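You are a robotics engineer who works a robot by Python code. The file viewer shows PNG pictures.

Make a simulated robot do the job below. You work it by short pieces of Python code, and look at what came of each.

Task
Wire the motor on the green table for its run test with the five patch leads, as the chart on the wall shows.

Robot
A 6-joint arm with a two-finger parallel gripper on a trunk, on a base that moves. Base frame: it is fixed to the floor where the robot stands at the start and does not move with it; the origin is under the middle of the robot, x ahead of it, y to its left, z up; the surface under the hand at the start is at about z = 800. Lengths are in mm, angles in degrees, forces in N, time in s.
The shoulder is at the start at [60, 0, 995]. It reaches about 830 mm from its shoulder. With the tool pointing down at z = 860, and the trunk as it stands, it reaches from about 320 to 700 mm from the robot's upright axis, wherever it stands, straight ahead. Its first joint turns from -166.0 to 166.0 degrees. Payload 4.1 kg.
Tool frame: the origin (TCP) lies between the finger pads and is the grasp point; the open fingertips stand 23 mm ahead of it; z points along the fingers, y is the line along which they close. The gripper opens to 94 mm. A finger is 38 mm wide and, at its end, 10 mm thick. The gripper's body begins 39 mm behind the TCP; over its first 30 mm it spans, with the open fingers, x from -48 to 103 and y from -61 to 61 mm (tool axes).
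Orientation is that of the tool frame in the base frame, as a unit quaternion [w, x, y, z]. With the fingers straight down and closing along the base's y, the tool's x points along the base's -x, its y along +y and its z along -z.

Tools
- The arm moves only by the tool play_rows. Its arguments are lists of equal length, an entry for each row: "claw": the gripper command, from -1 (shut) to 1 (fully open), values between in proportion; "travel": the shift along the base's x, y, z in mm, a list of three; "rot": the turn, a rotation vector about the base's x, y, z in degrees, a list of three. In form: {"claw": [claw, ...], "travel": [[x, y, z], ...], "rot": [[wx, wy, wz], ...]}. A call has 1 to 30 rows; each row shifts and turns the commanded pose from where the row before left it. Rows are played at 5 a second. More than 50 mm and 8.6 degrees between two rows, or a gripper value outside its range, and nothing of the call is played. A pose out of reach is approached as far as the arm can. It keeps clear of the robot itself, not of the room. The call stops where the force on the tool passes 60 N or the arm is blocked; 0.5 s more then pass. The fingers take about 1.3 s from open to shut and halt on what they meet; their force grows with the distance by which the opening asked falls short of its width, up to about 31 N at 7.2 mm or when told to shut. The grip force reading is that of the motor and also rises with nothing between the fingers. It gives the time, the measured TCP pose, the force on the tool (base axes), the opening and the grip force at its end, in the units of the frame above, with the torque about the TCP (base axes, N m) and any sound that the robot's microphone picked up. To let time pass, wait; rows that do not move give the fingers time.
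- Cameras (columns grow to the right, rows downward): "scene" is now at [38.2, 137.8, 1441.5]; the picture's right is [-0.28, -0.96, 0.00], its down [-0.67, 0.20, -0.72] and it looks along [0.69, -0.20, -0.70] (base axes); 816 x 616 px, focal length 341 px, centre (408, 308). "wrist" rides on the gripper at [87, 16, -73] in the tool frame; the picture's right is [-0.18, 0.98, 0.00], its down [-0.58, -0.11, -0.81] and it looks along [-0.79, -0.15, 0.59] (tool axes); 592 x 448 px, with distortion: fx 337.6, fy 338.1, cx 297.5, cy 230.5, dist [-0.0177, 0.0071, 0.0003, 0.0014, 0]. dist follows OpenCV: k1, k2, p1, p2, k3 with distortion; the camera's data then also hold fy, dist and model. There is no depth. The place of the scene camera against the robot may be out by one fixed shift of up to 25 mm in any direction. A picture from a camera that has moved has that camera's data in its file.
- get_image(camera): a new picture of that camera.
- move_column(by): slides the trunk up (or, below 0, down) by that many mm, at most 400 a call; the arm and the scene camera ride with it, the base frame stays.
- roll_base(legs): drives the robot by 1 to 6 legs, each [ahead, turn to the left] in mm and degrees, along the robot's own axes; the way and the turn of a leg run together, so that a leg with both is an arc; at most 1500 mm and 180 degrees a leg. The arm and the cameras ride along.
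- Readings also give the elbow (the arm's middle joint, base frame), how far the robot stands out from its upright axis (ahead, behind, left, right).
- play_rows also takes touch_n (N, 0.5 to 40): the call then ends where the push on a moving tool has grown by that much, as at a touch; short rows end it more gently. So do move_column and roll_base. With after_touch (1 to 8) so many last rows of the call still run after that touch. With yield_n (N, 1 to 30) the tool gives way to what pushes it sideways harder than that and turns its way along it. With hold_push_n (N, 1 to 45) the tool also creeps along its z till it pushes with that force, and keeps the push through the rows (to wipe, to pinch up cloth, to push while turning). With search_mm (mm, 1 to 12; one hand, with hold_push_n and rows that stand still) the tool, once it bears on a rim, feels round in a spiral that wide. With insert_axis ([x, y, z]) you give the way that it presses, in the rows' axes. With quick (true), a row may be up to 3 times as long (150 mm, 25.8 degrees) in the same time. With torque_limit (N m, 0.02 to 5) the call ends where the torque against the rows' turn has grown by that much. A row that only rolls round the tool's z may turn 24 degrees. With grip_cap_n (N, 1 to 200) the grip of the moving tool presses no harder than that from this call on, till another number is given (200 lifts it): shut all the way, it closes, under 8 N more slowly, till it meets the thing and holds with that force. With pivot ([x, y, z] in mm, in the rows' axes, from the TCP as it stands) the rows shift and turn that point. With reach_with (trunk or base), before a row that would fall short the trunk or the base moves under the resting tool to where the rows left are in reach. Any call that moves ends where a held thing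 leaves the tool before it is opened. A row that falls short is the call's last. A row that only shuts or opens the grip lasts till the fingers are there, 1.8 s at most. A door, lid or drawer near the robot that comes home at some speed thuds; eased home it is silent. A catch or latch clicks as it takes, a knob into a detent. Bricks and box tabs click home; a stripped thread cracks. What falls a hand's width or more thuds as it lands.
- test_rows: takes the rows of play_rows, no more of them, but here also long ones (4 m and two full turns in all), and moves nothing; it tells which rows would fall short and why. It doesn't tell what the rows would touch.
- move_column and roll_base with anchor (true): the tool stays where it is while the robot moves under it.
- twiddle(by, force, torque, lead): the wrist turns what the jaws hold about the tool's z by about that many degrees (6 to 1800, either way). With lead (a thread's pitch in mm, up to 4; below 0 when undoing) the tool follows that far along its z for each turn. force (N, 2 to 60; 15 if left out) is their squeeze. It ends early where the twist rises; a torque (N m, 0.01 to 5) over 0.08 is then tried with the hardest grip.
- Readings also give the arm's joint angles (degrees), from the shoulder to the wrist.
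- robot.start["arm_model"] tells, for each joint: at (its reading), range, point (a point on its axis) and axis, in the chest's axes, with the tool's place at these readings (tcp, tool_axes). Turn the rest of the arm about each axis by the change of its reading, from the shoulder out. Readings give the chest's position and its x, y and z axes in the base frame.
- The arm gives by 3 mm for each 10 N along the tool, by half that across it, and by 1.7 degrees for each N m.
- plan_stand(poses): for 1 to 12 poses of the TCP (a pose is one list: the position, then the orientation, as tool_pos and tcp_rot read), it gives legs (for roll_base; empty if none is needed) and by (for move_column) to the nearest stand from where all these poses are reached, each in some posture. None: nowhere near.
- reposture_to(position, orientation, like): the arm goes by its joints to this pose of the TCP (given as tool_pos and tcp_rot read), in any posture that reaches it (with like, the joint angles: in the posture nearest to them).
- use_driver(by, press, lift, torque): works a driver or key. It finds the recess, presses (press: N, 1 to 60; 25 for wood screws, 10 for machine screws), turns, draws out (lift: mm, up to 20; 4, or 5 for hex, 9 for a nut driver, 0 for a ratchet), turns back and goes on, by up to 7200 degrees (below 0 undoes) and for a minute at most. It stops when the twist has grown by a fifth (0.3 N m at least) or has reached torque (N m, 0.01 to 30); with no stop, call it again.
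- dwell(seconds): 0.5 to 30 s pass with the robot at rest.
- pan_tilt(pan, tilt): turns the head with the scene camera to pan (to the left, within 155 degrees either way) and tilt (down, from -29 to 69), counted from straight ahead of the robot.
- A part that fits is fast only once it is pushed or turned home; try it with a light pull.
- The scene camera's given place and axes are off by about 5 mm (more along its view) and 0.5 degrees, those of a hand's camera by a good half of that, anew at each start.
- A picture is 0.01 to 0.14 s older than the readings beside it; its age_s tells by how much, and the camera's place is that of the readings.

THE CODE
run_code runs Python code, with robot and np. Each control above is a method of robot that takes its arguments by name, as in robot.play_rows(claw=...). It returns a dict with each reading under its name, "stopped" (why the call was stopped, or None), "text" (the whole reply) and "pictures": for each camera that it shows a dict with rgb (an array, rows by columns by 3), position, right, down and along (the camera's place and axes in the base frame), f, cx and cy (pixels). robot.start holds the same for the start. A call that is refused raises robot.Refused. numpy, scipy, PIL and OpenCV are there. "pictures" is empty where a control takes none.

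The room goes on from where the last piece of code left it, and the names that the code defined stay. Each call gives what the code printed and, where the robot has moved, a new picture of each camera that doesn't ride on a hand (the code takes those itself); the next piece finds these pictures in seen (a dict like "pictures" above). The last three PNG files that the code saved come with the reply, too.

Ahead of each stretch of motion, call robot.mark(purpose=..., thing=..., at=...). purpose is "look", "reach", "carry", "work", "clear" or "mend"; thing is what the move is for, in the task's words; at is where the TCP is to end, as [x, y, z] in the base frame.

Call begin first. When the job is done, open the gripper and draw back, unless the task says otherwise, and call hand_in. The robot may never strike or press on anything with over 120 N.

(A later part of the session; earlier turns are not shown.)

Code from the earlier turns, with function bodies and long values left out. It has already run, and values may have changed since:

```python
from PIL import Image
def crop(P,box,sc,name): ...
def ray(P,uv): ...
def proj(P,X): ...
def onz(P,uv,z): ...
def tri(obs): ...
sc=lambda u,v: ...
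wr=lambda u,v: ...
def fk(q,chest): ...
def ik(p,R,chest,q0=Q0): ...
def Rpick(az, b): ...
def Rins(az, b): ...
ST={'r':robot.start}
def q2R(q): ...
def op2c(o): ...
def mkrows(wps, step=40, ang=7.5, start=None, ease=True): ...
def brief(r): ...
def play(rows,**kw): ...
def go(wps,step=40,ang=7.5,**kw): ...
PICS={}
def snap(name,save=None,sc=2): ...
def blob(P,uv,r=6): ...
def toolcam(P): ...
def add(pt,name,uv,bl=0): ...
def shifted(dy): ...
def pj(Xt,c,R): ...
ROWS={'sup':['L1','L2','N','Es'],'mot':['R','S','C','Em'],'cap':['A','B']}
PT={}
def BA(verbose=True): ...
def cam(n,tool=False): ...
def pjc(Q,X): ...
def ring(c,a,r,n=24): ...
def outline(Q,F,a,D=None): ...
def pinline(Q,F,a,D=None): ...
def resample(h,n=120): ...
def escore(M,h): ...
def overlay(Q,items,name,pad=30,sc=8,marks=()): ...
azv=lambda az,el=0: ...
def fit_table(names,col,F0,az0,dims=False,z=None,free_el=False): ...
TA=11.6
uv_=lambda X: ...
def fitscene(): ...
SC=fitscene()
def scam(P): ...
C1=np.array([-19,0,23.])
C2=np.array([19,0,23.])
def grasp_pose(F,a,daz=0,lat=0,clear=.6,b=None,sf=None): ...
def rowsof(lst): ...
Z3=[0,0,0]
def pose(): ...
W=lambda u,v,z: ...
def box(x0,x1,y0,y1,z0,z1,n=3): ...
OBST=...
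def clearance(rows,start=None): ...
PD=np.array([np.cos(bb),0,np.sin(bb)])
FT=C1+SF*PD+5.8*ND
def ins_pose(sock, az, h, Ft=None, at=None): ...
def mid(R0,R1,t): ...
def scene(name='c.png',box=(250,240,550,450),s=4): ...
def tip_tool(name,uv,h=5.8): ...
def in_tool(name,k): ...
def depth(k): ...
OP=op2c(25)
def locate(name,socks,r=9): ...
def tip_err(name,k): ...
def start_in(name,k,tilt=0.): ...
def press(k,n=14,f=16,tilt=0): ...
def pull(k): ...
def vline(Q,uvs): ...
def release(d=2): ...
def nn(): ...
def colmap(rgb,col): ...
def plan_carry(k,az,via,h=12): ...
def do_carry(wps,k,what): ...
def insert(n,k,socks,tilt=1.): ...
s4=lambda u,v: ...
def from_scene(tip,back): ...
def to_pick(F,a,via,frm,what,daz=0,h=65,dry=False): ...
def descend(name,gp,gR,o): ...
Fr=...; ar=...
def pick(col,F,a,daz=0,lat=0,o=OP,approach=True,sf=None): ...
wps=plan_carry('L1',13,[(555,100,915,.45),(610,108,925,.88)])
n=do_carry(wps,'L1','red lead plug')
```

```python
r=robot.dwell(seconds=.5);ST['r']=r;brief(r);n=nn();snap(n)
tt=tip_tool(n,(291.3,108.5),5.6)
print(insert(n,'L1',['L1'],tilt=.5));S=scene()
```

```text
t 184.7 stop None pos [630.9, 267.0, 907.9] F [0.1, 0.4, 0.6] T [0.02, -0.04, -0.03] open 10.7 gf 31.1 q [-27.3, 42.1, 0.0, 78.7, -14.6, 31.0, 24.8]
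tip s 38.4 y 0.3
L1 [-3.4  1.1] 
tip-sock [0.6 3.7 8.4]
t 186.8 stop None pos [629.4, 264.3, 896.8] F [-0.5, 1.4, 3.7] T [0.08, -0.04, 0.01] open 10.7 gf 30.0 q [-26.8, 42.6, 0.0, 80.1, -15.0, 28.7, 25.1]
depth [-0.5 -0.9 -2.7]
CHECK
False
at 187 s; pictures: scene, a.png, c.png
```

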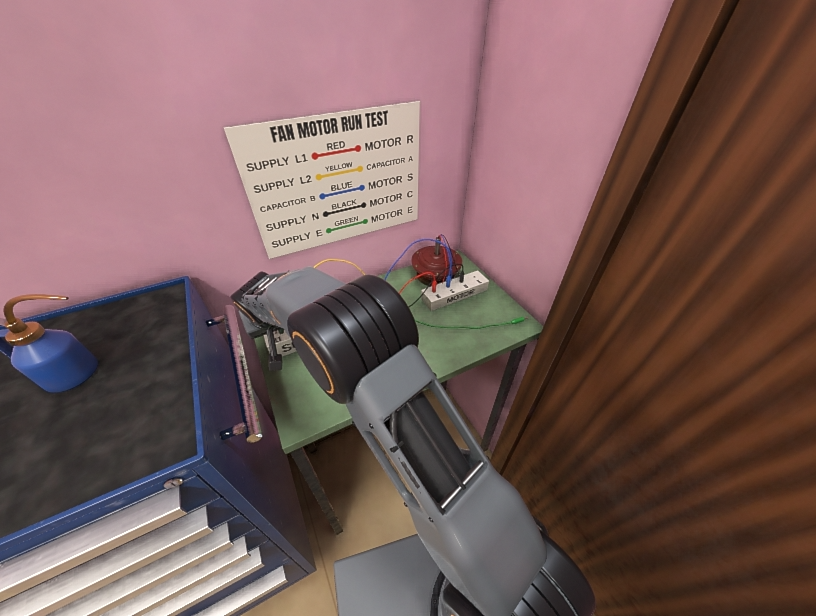

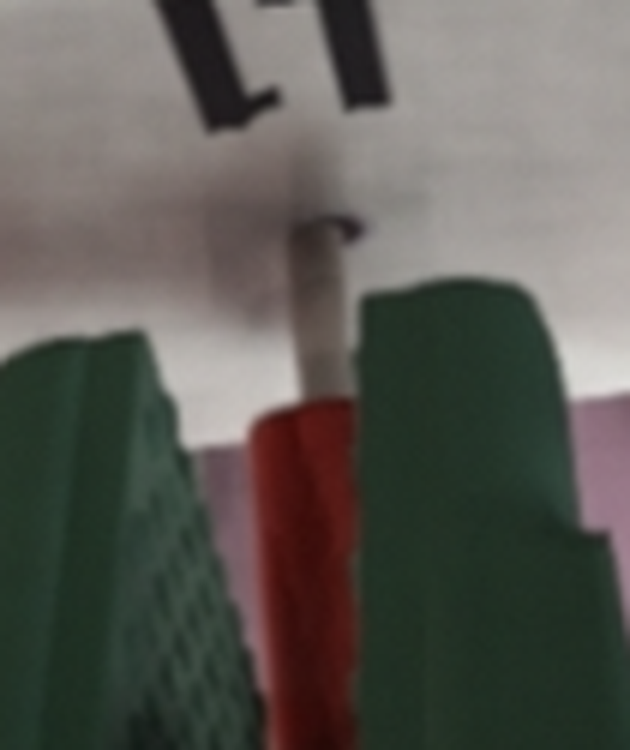

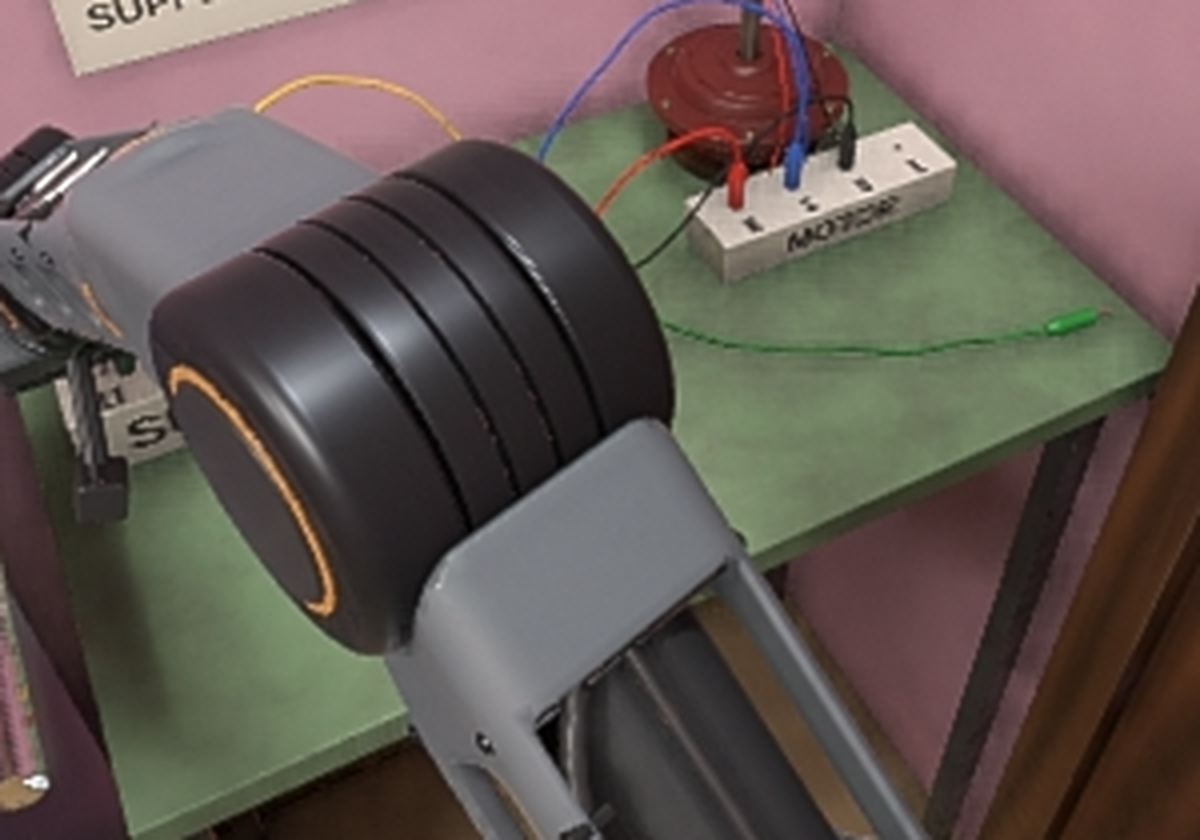

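```python
rows=rowsof([(-1,W(.3,.9,-.8))]+[(-1,[0,0,-2])]*16+[(-1,Z3)])
r=play(rows,touch_n=16);p,R=pose();print('depth',depth('L1'),'C2',(p+R@C2-PT['L1'])[2],r.get('heard'))
if r.get('heard')=='snap': pull('L1')
crop(snap(nn()),(240,75,345,200),6,'a.png');S=scene()
```

```text
t 190.1 stop stopped in row 14: the force on the tool changed by as much as was asked; the commanded pose now lies on the row's line, as far along as the tool got pos [629.6, 264.5, 882.6] F [-1.8, 2.5, 2.0] T [0.1, -0.04, 0.09] open 10.7 gf 31.4 q [-26.8, 43.7, 0.0, 80.9, -15.8, 26.2, 25.9]
depth [  0.1  -0.1 -16.4] C2 2.669020313305623 snap
t 191.0 stop None pos [629.5, 264.6, 882.9] F [1.2, 3.5, -2.9] T [0.14, -0.02, 0.11] open 10.7 gf 30.8 q [-26.8, 43.8, 0.0, 80.5, -15.3, 27.1, 25.7]
pull depth [ -0.7  -0.2 -16.4] [1.48, 3.78, -2.75] None
at 191 s; pictures: scene, a.png, c.png
```

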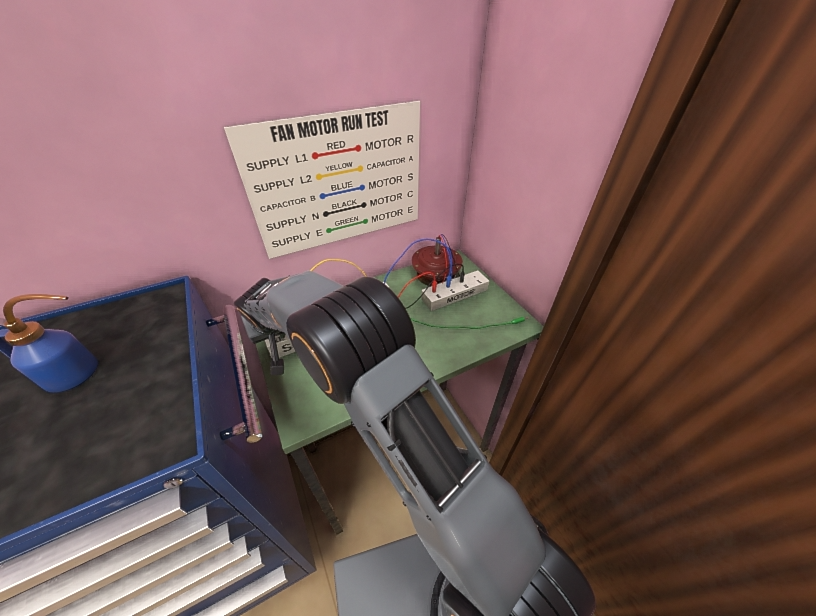

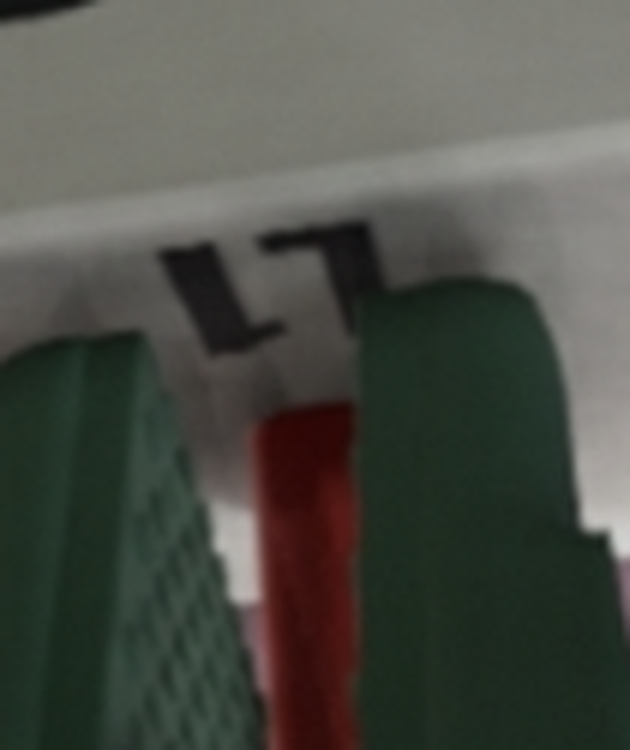

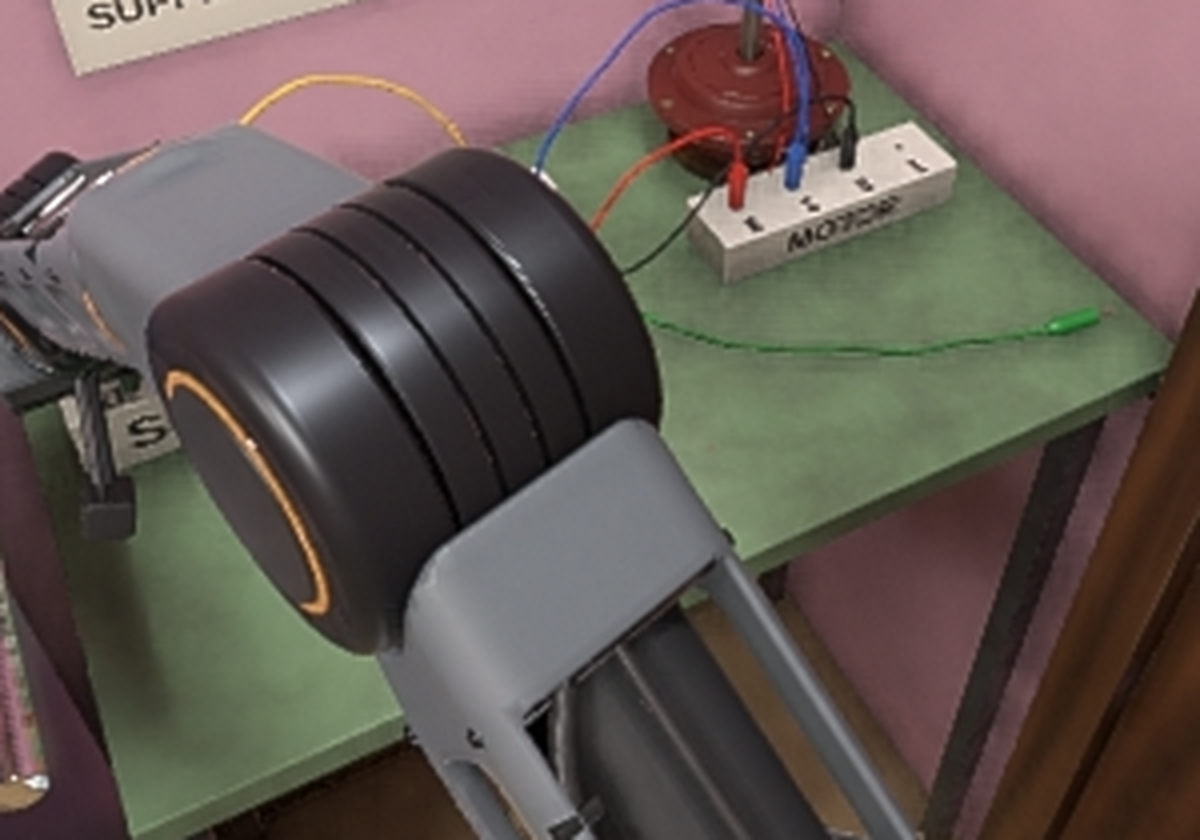

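```python
Fg,ag=from_scene((1110,314),(1045,330))
n=to_pick(Fg,ag,[(595,120,940,0),(535,-80,985,.4),(505,-310,950,.85)],'red plug in SUPPLY L1','green lead, right plug',h=55,daz=0)
if n:
    Fg,ag,x=fit_table([n],'g',Fg,np.degrees(np.arctan2(ag[1],ag[0])));print(uv_(Fg),x[2]-TA);overlay(cam(n),[(Fg,ag)],'b.png')
```

```text
face [ 486.4 -450.5  806. ] az -99.90633755104749 len 48.57037395188057
20 {('rail', 'handle'): (np.float64(26.5), 0), ('rail', 'archY'): (np.float64(25.1), 0)} every row is in reach
t 192.1 stop None pos [629.0, 263.5, 881.3] F [0.2, 0.1, 0.2] T [0.01, 0.04, 0.0] open 24.8 gf 0.0 q [-26.7, 43.9, 0.0, 80.4, -15.3, 27.4, 25.5]
t 196.6 stop None pos [564.5, -301.8, 884.2] F [0.3, 0.4, 0.3] T [0.01, -0.02, -0.01] open 24.8 gf 0.1 q [16.5, 47.2, 0.0, 86.8, -78.1, 57.0, -54.2]
  err [-1.3 -0.3  0.4] [ 0.2 -0.3 -0. ]
g fit [ 568.3 -345.4  -85.3] score 0.34
[ 487.3 -452.6  806. ] -96.90971450176909
at 197 s; pictures: scene, a.png, c.png, b.png
```

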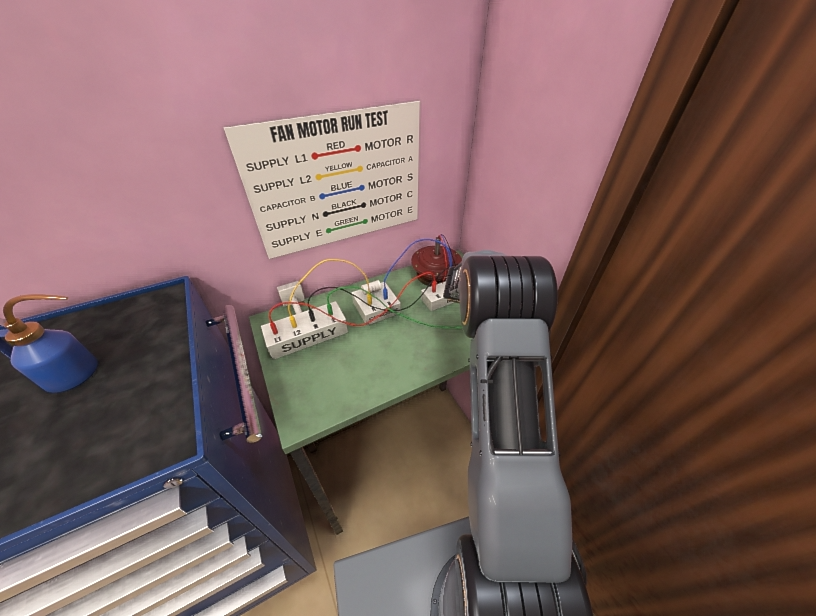

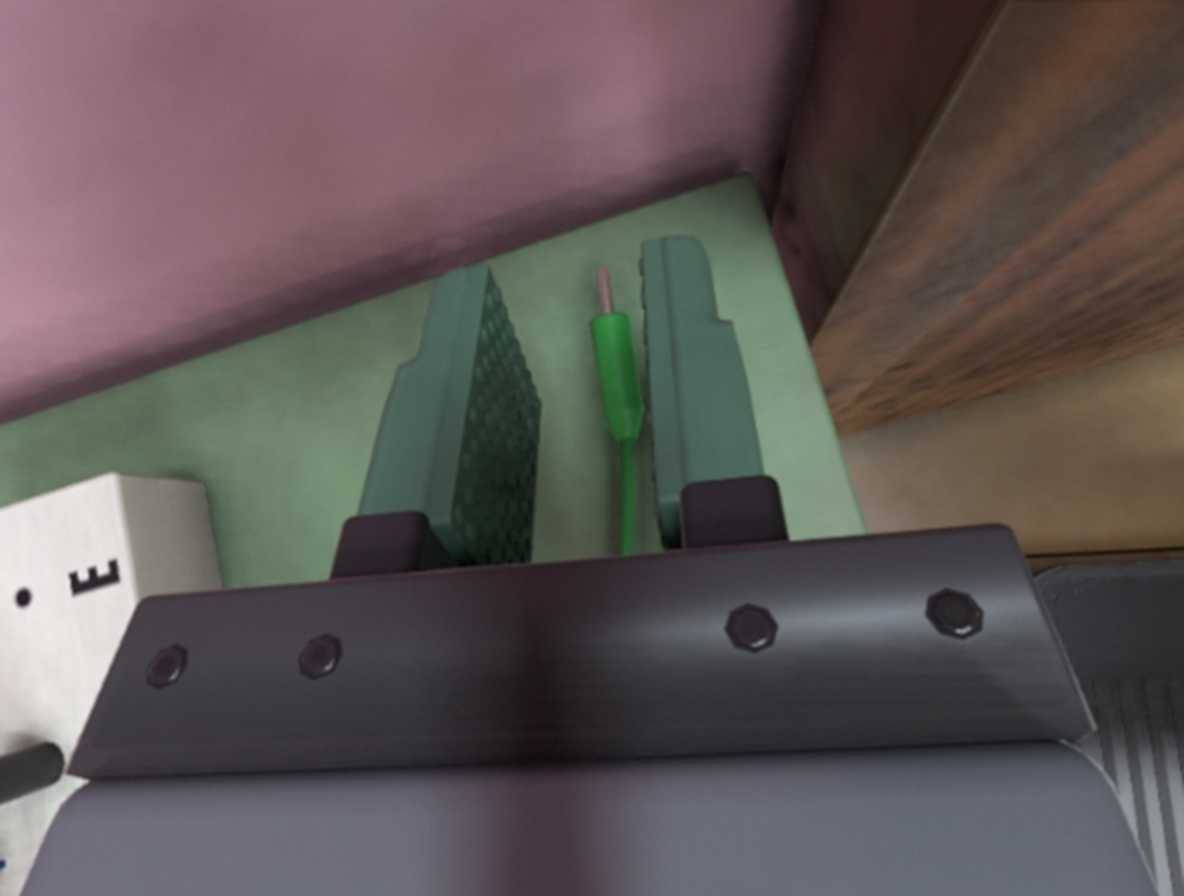

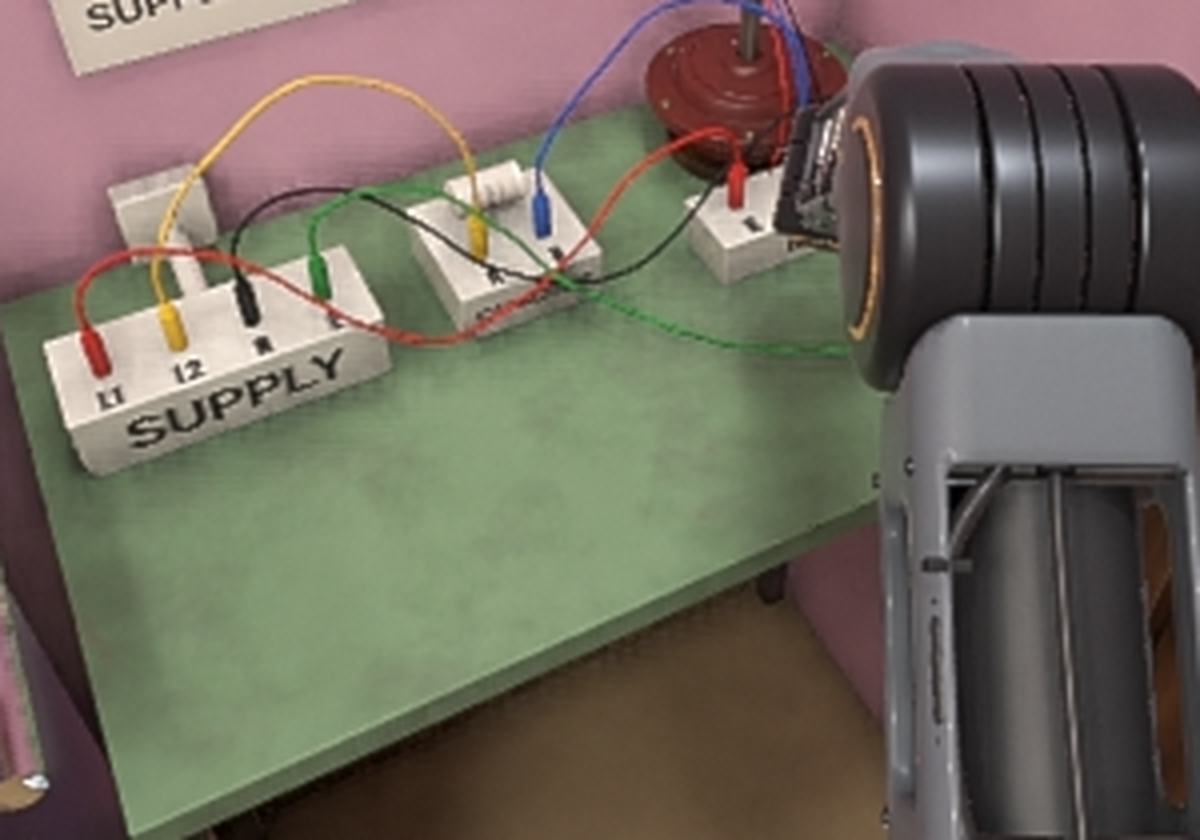

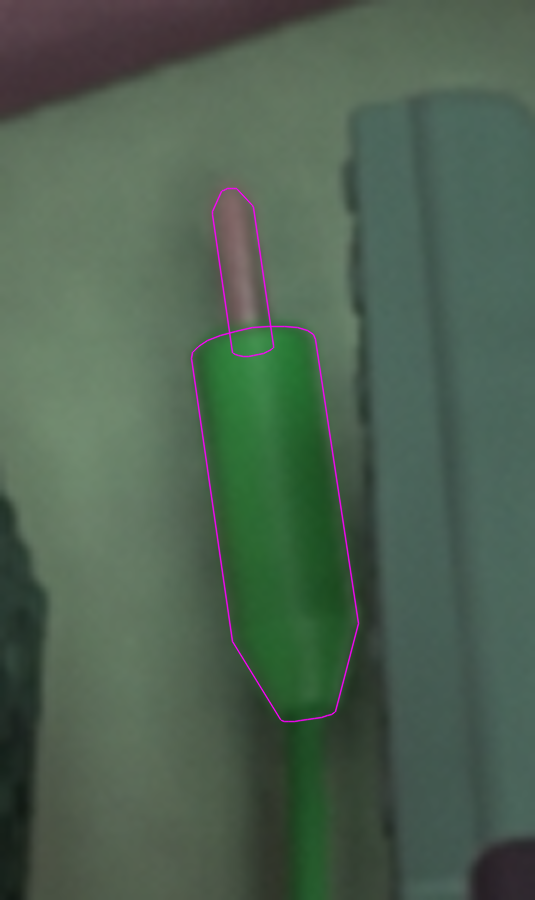

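```python
gp,gR=grasp_pose(Fg,ag);print(clearance(mkrows([(gp,gR,OP)],step=15)))
n=pick('g',Fg,ag)
```

```text
{('rail', 'table'): (np.float64(24.2), 4), ('block', 'table'): (np.float64(29.5), 4)}
t 197.5 stop None pos [566.1, -312.0, 839.9] F [0.0, -0.5, -0.2] T [0.01, -0.01, 0.01] open 24.8 gf 0.0 q [17.8, 52.4, 0.0, 86.2, -84.1, 53.9, -49.7]
  err [ 0.4  1.1 -2.3] [-0.2  0.4 -0.2]
g fit [ 568.2 -344.7  -85.3] score 0.34
moved [0.  0.7 0. ] -96.9460933574328
t 199.0 stop None pos [567.1, -314.6, 830.0] F [0.1, -1.3, -0.4] T [0.04, 0.0, 0.01] open 24.8 gf 0.0 q [18.1, 53.8, 0.0, 85.6, -84.8, 53.2, -48.2]
C1 [ 491.  -432.3  801.6] [0.66, 0.29, -0.29]
t 200.4 stop None pos [566.8, -314.5, 829.9] F [-0.5, 1.2, 0.3] T [-0.01, 0.01, -0.01] open 10.6 gf 30.6 q [18.1, 53.7, 0.0, 85.8, -85.2, 53.0, -48.1]
at 200 s; pictures: scene, a.png, b.png
```

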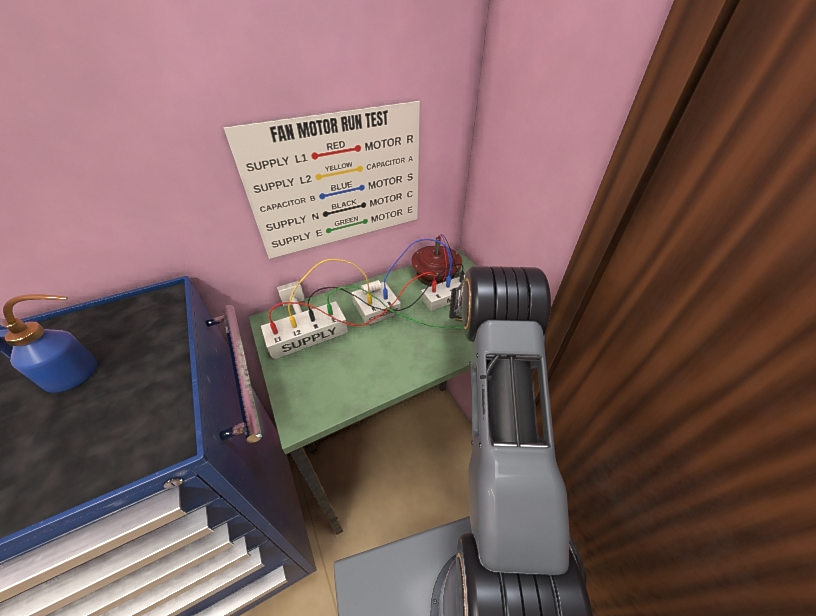

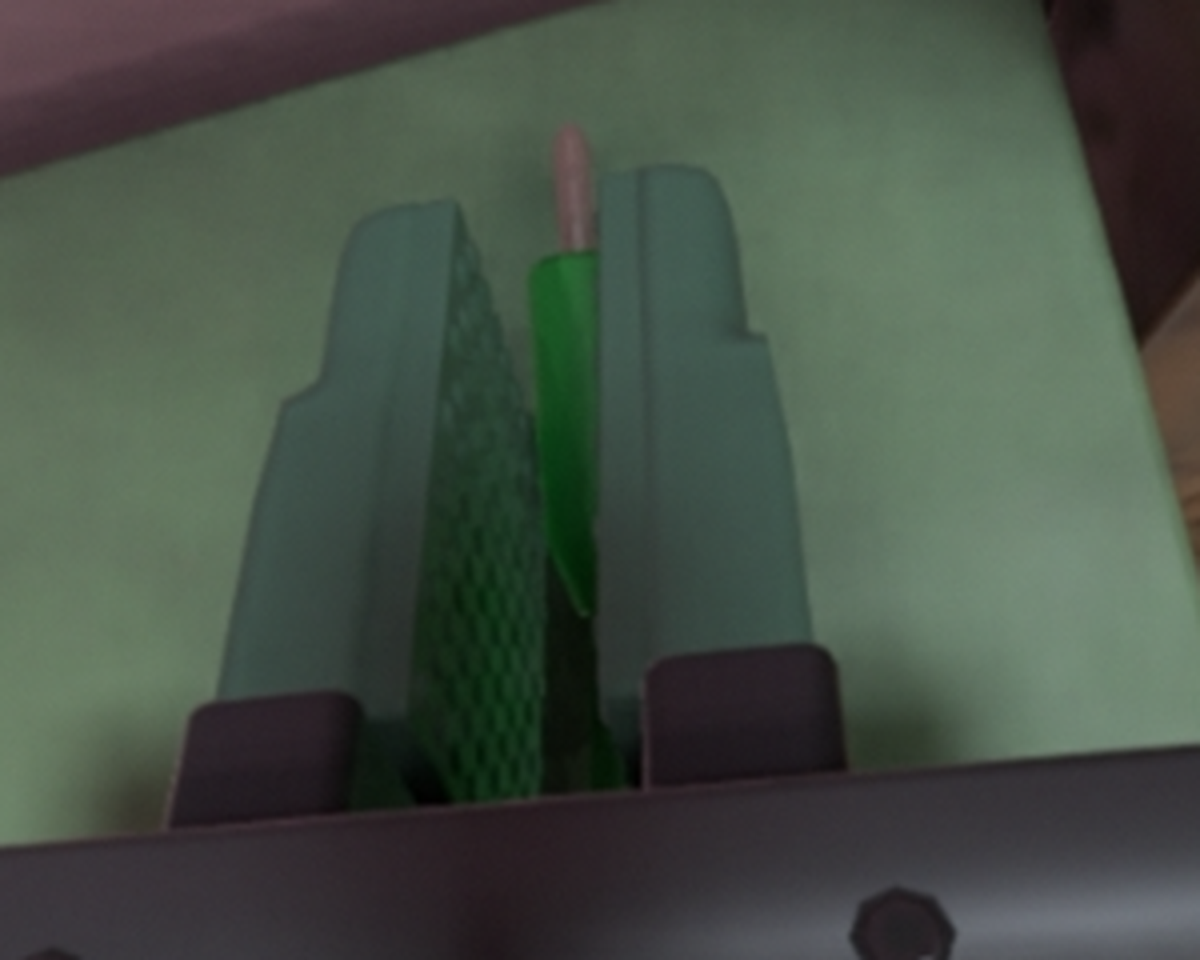

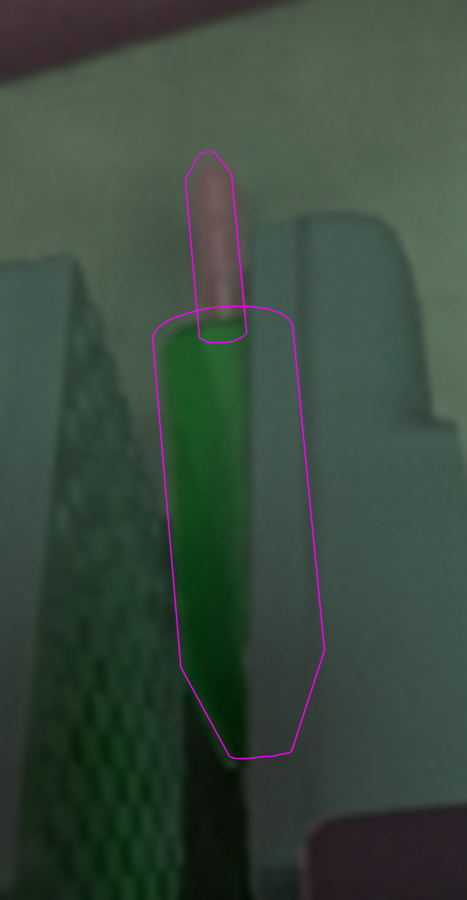

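```python
tt=tip_tool(n,(150+569/4-.5,80+122/4-.5),4.8)
wps=plan_carry('Em',6,[(535,-380,900,.45),(590,-395,912,.88)])
```

```text
tip s 38.1 y 0.3
19 {('rail', 'wallR'): (np.float64(23.9), 18), ('block', 'wallR'): (np.float64(22.4), 18)} every row is in reach
at 200 s; pictures: scene
```

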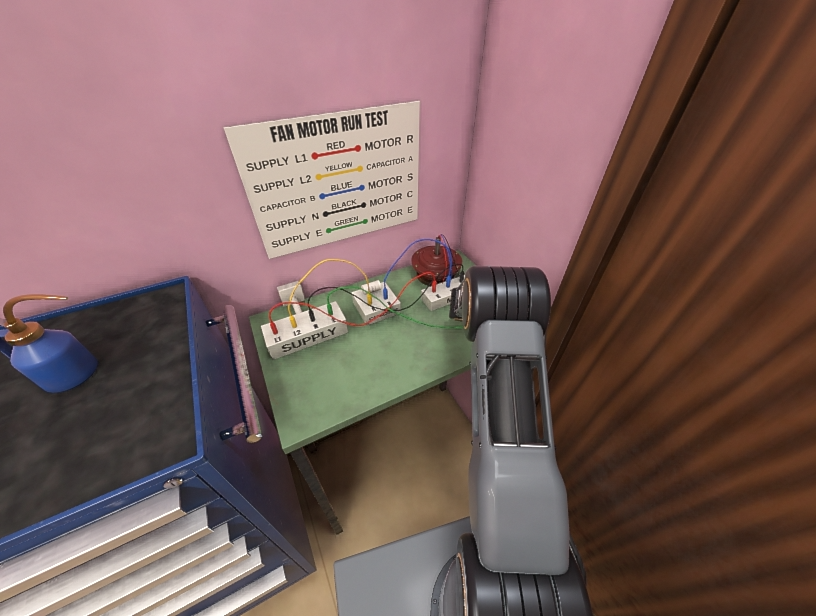

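```python
n=do_carry(wps,'Em','green lead plug')
```

```text
t 204.8 stop None pos [709.8, -277.5, 897.3] F [0.0, -0.1, -0.3] T [-0.01, -0.02, -0.02] open 10.6 gf 30.9 q [27.1, 63.4, 0.0, 41.5, 20.8, 51.2, -42.7]
  err [-0.2  0.6  0.9] [ 0.2 -0.1 -0. ]
at 205 s; pictures: scene, a.png, b.png, c.png
```

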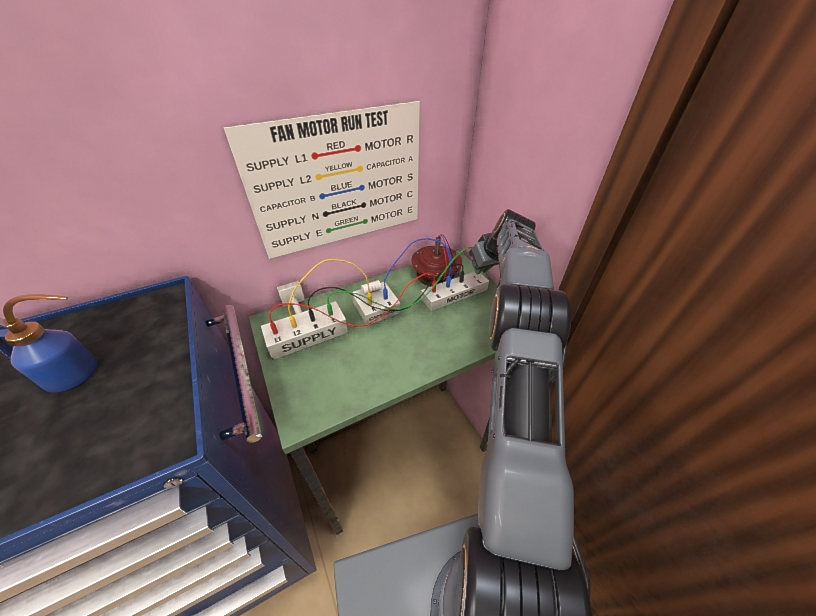

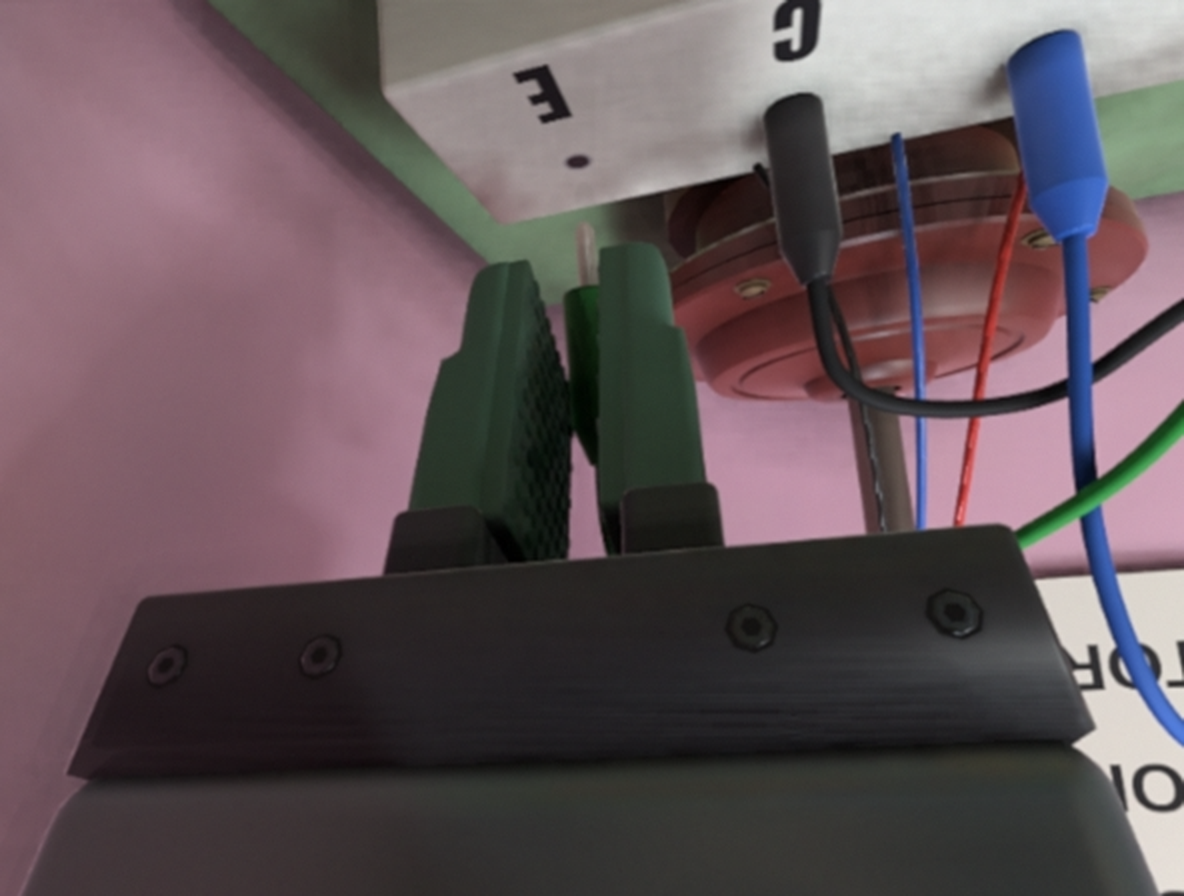

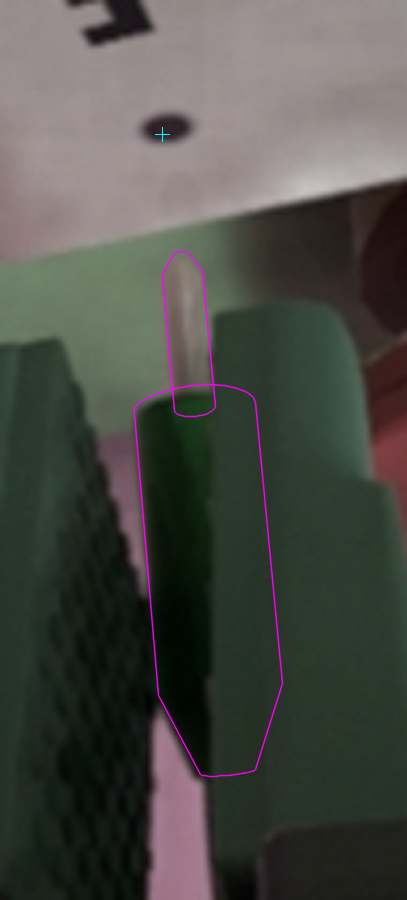

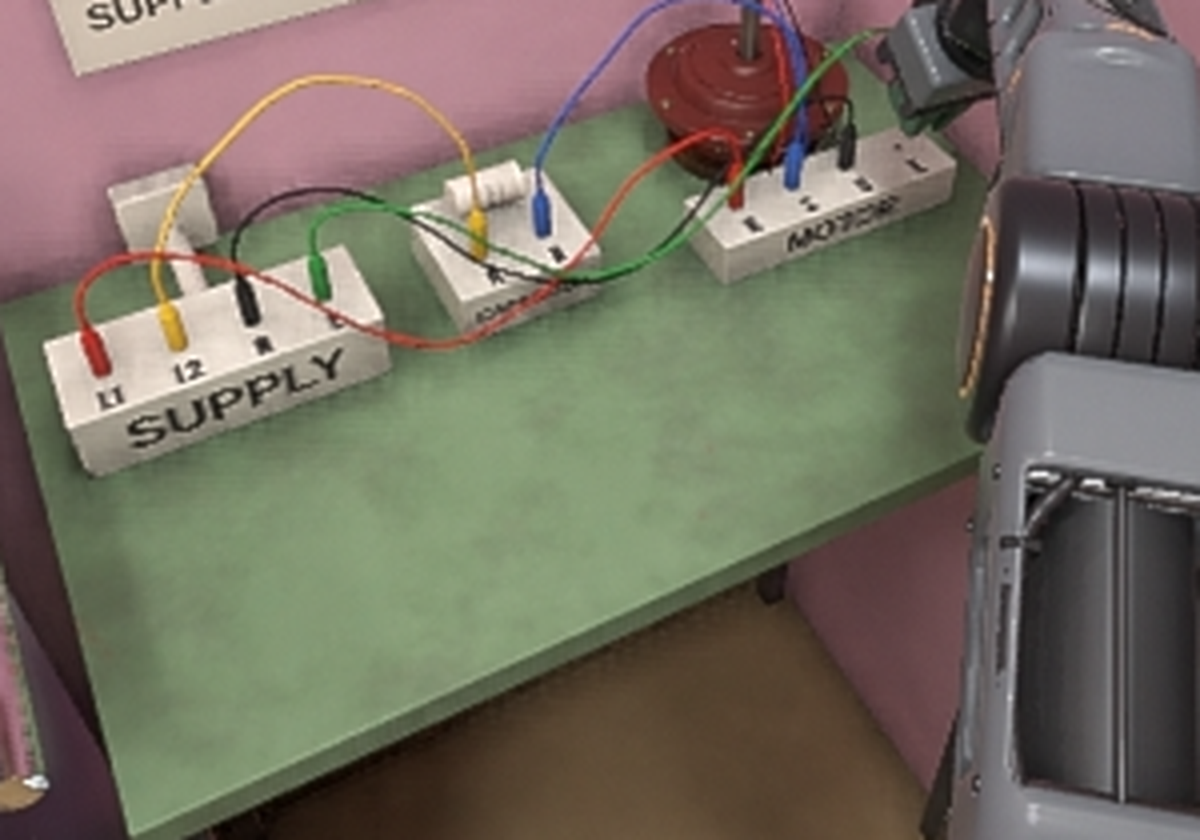

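```python
n=nn();snap(n)
tt=tip_tool(n,(291.8,110.5),4.8)
locate(n,['Em'],10)
r=start_in(n,'Em')
if not r['stopped'] and depth('Em')[2]<-3.5:
    r=press('Em',n=17,tilt=1.)
    if r.get('heard')=='snap': pull('Em')
crop(snap(nn()),(240,75,345,200),6,'a.png')
```

```text
tip s 37.9 y 0.4
Em [ 1.  -1.5] 
tip-sock [ 0.3  0.2 13.5]
t 206.9 stop None pos [709.9, -276.7, 877.5] F [0.0, -0.4, 4.4] T [0.01, -0.1, -0.01] open 10.6 gf 30.4 q [27.1, 64.7, 0.0, 42.5, 21.6, 48.9, -44.0]
depth [ 0.6  0.9 -6.6]
t 209.8 stop stopped in row 12: the force on the tool changed by as much as was asked; the commanded pose now lies on the row's line, as far along as the tool got pos [710.3, -277.9, 868.0] F [-0.5, 0.6, 2.3] T [0.01, -0.11, 0.01] open 10.6 gf 30.4 q [27.1, 65.7, 0.0, 42.3, 21.6, 48.2, -44.2]
depth [  0.6  -0.2 -16.5] C2 2.3 heard snap
t 210.7 stop None pos [710.4, -277.7, 868.4] F [1.9, -1.1, -1.9] T [-0.1, -0.08, -0.05] open 10.6 gf 30.9 q [26.9, 66.1, 0.0, 41.2, 20.2, 49.5, -42.9]
pull depth [ -0.5   0.2 -16.6] [2.1, -1.3, -0.81] None
at 211 s; pictures: scene, a.png
```

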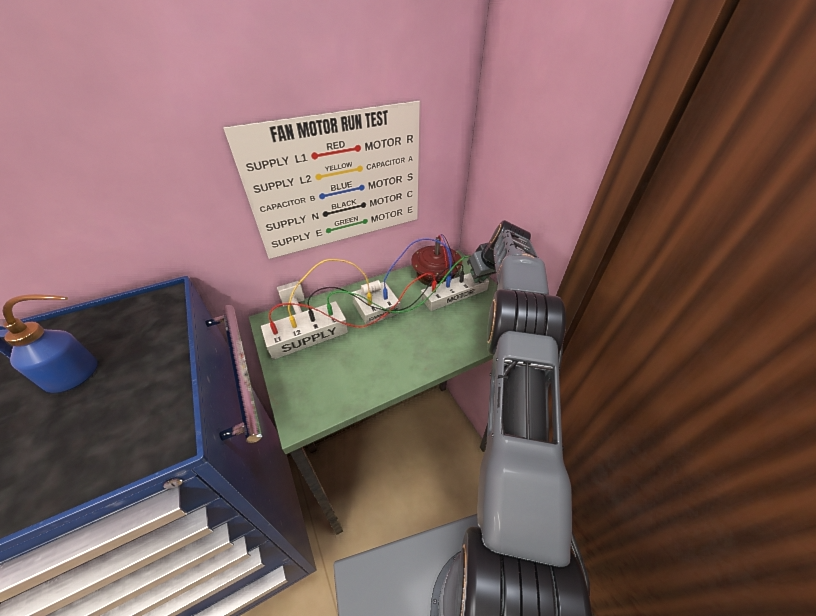

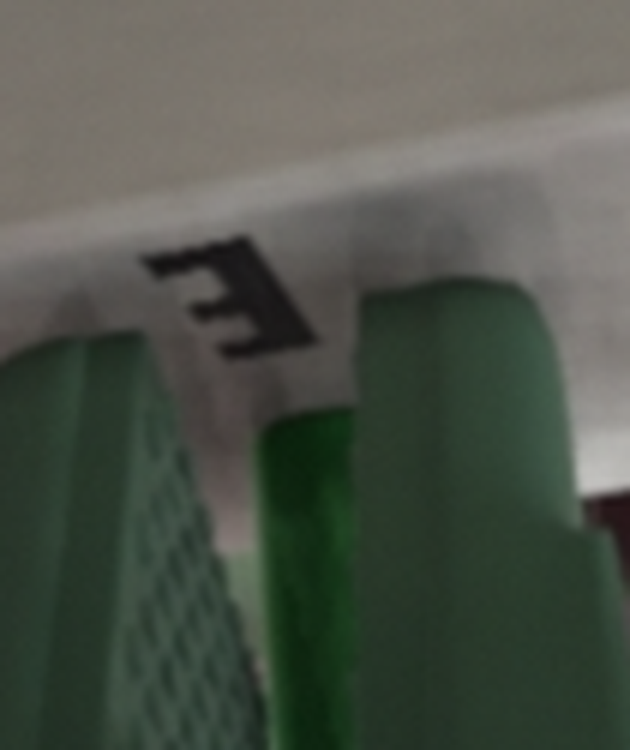

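```python
p,R=pose();out=p-R[:,2]*25+W(-12,0,0);Re=Rins(18,55)
wps=[(out,R,OP),(W(590,-395,915),R,op2c(40)),(W(520,-350,965),Re,1.0)]
rows=mkrows(wps);print(clearance(rows),robot.test_rows(**rows)['text'])
robot.mark(purpose='clear',thing='green plug in MOTOR E, job done',at=wps[-1][0].tolist());release()
r=go(wps,step=38);n=nn();snap(n)
dn=np.array([0,0,-1.])
overlay(cam(n),[(PT[k],dn) for k in ROWS['mot']],'a.png')
S=scene('c.png',(250,225,510,370),5)
im=[overlay(S,[(PT[k],dn) for k in ks],None,pad=14,sc=9) for ks in(ROWS['sup'],ROWS['cap'])]
h=max(i.shape[0] for i in im);Image.fromarray(np.hstack([np.pad(i,((0,h-i.shape[0]),(0,4),(0,0))) for i in im])).save('b.png')
print(r['opening'],r.get('heard'))
```

```text
{('rail', 'wallR'): (np.float64(23.7), 0), ('block', 'wallR'): (np.float64(22.2), 0)} every row is in reach
t 211.8 stop None pos [710.4, -277.7, 868.4] F [0.0, 0.8, -0.2] T [-0.01, 0.01, 0.02] open 25.9 gf 0.2 q [26.9, 66.2, 0.0, 41.0, 20.1, 49.6, -42.9]
t 213.5 stop None pos [580.8, -237.7, 962.9] F [1.0, -0.3, 0.1] T [0.0, 0.03, -0.04] open 93.7 gf 0.0 q [32.5, 30.8, 0.0, 88.8, 39.7, 43.7, -75.4]
  err [ 0.5  0.1 -1.1] [ 0.1  0.1 -0.4]
93.7 None
at 213 s; pictures: scene, a.png, c.png, b.png
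```

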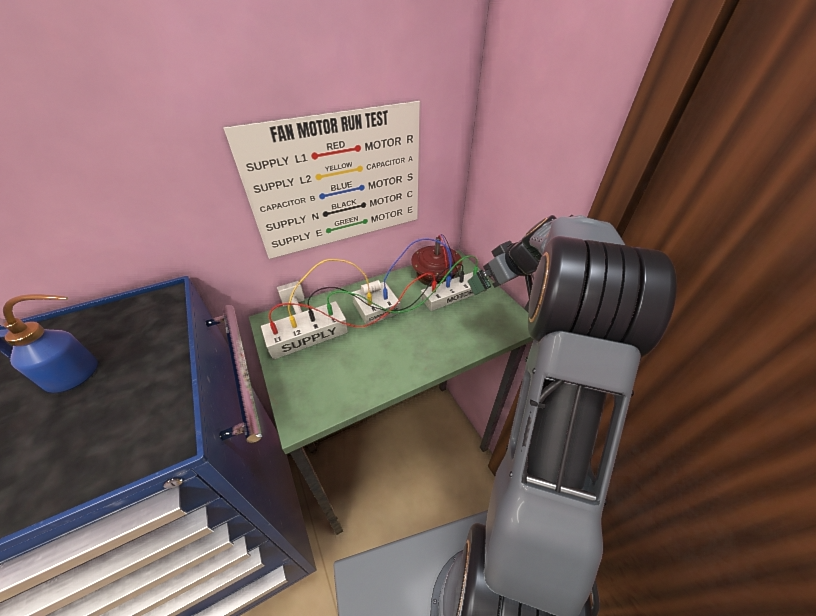

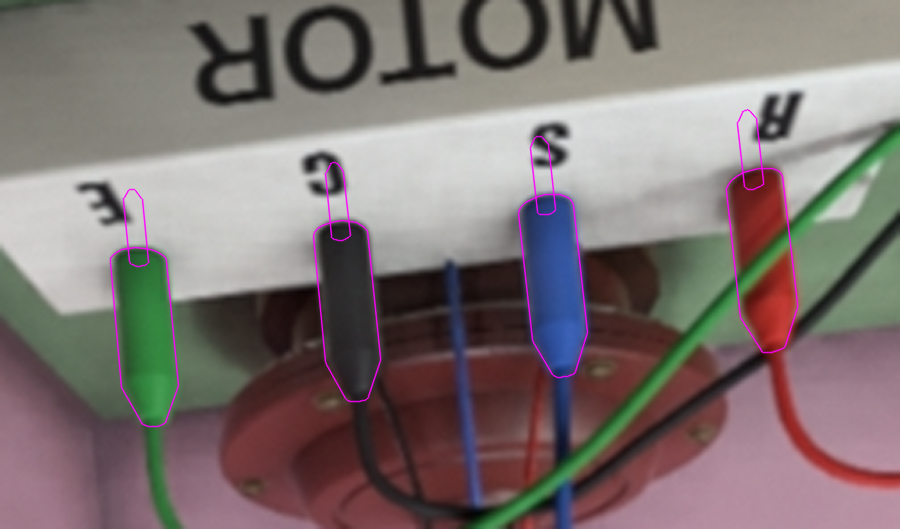

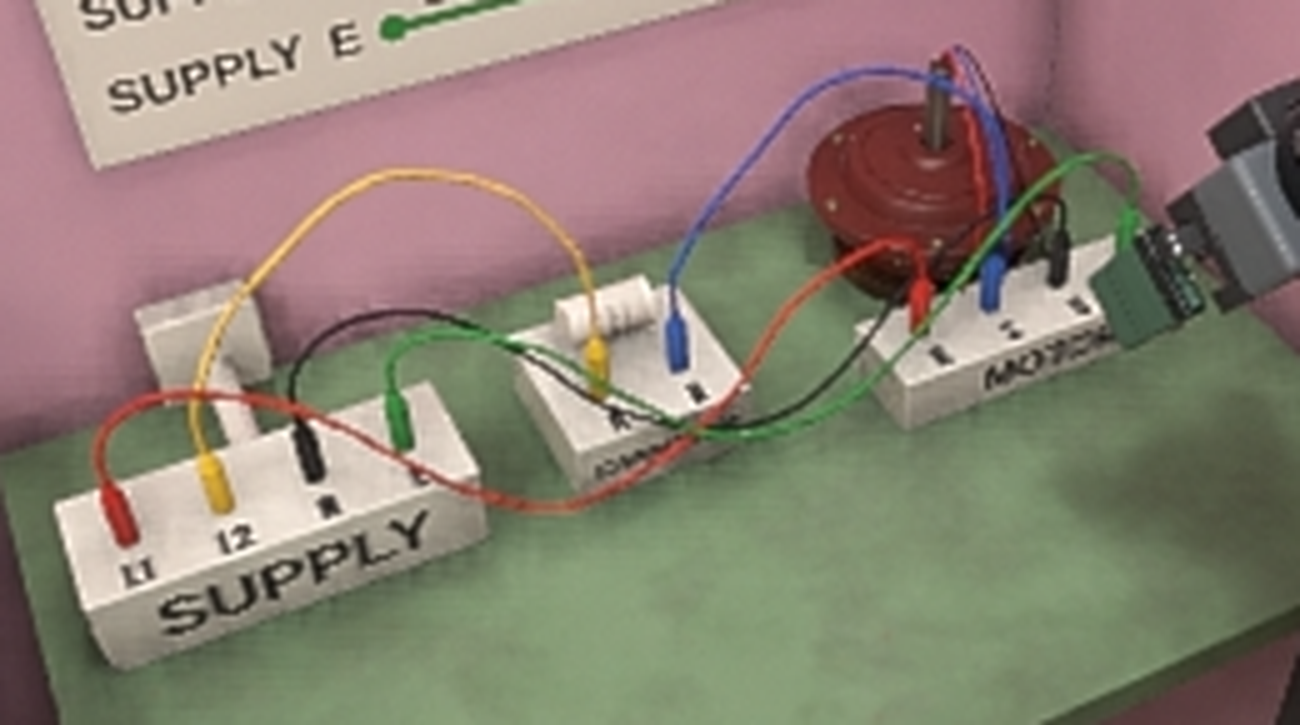

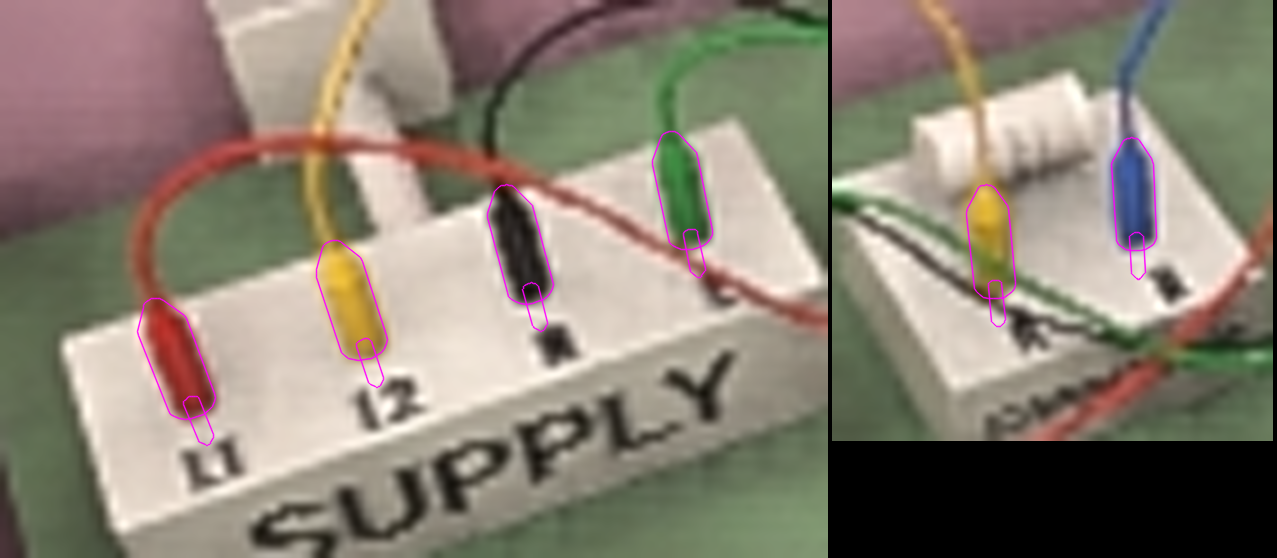

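Request:
hand_in()

```text
Handed in.
```

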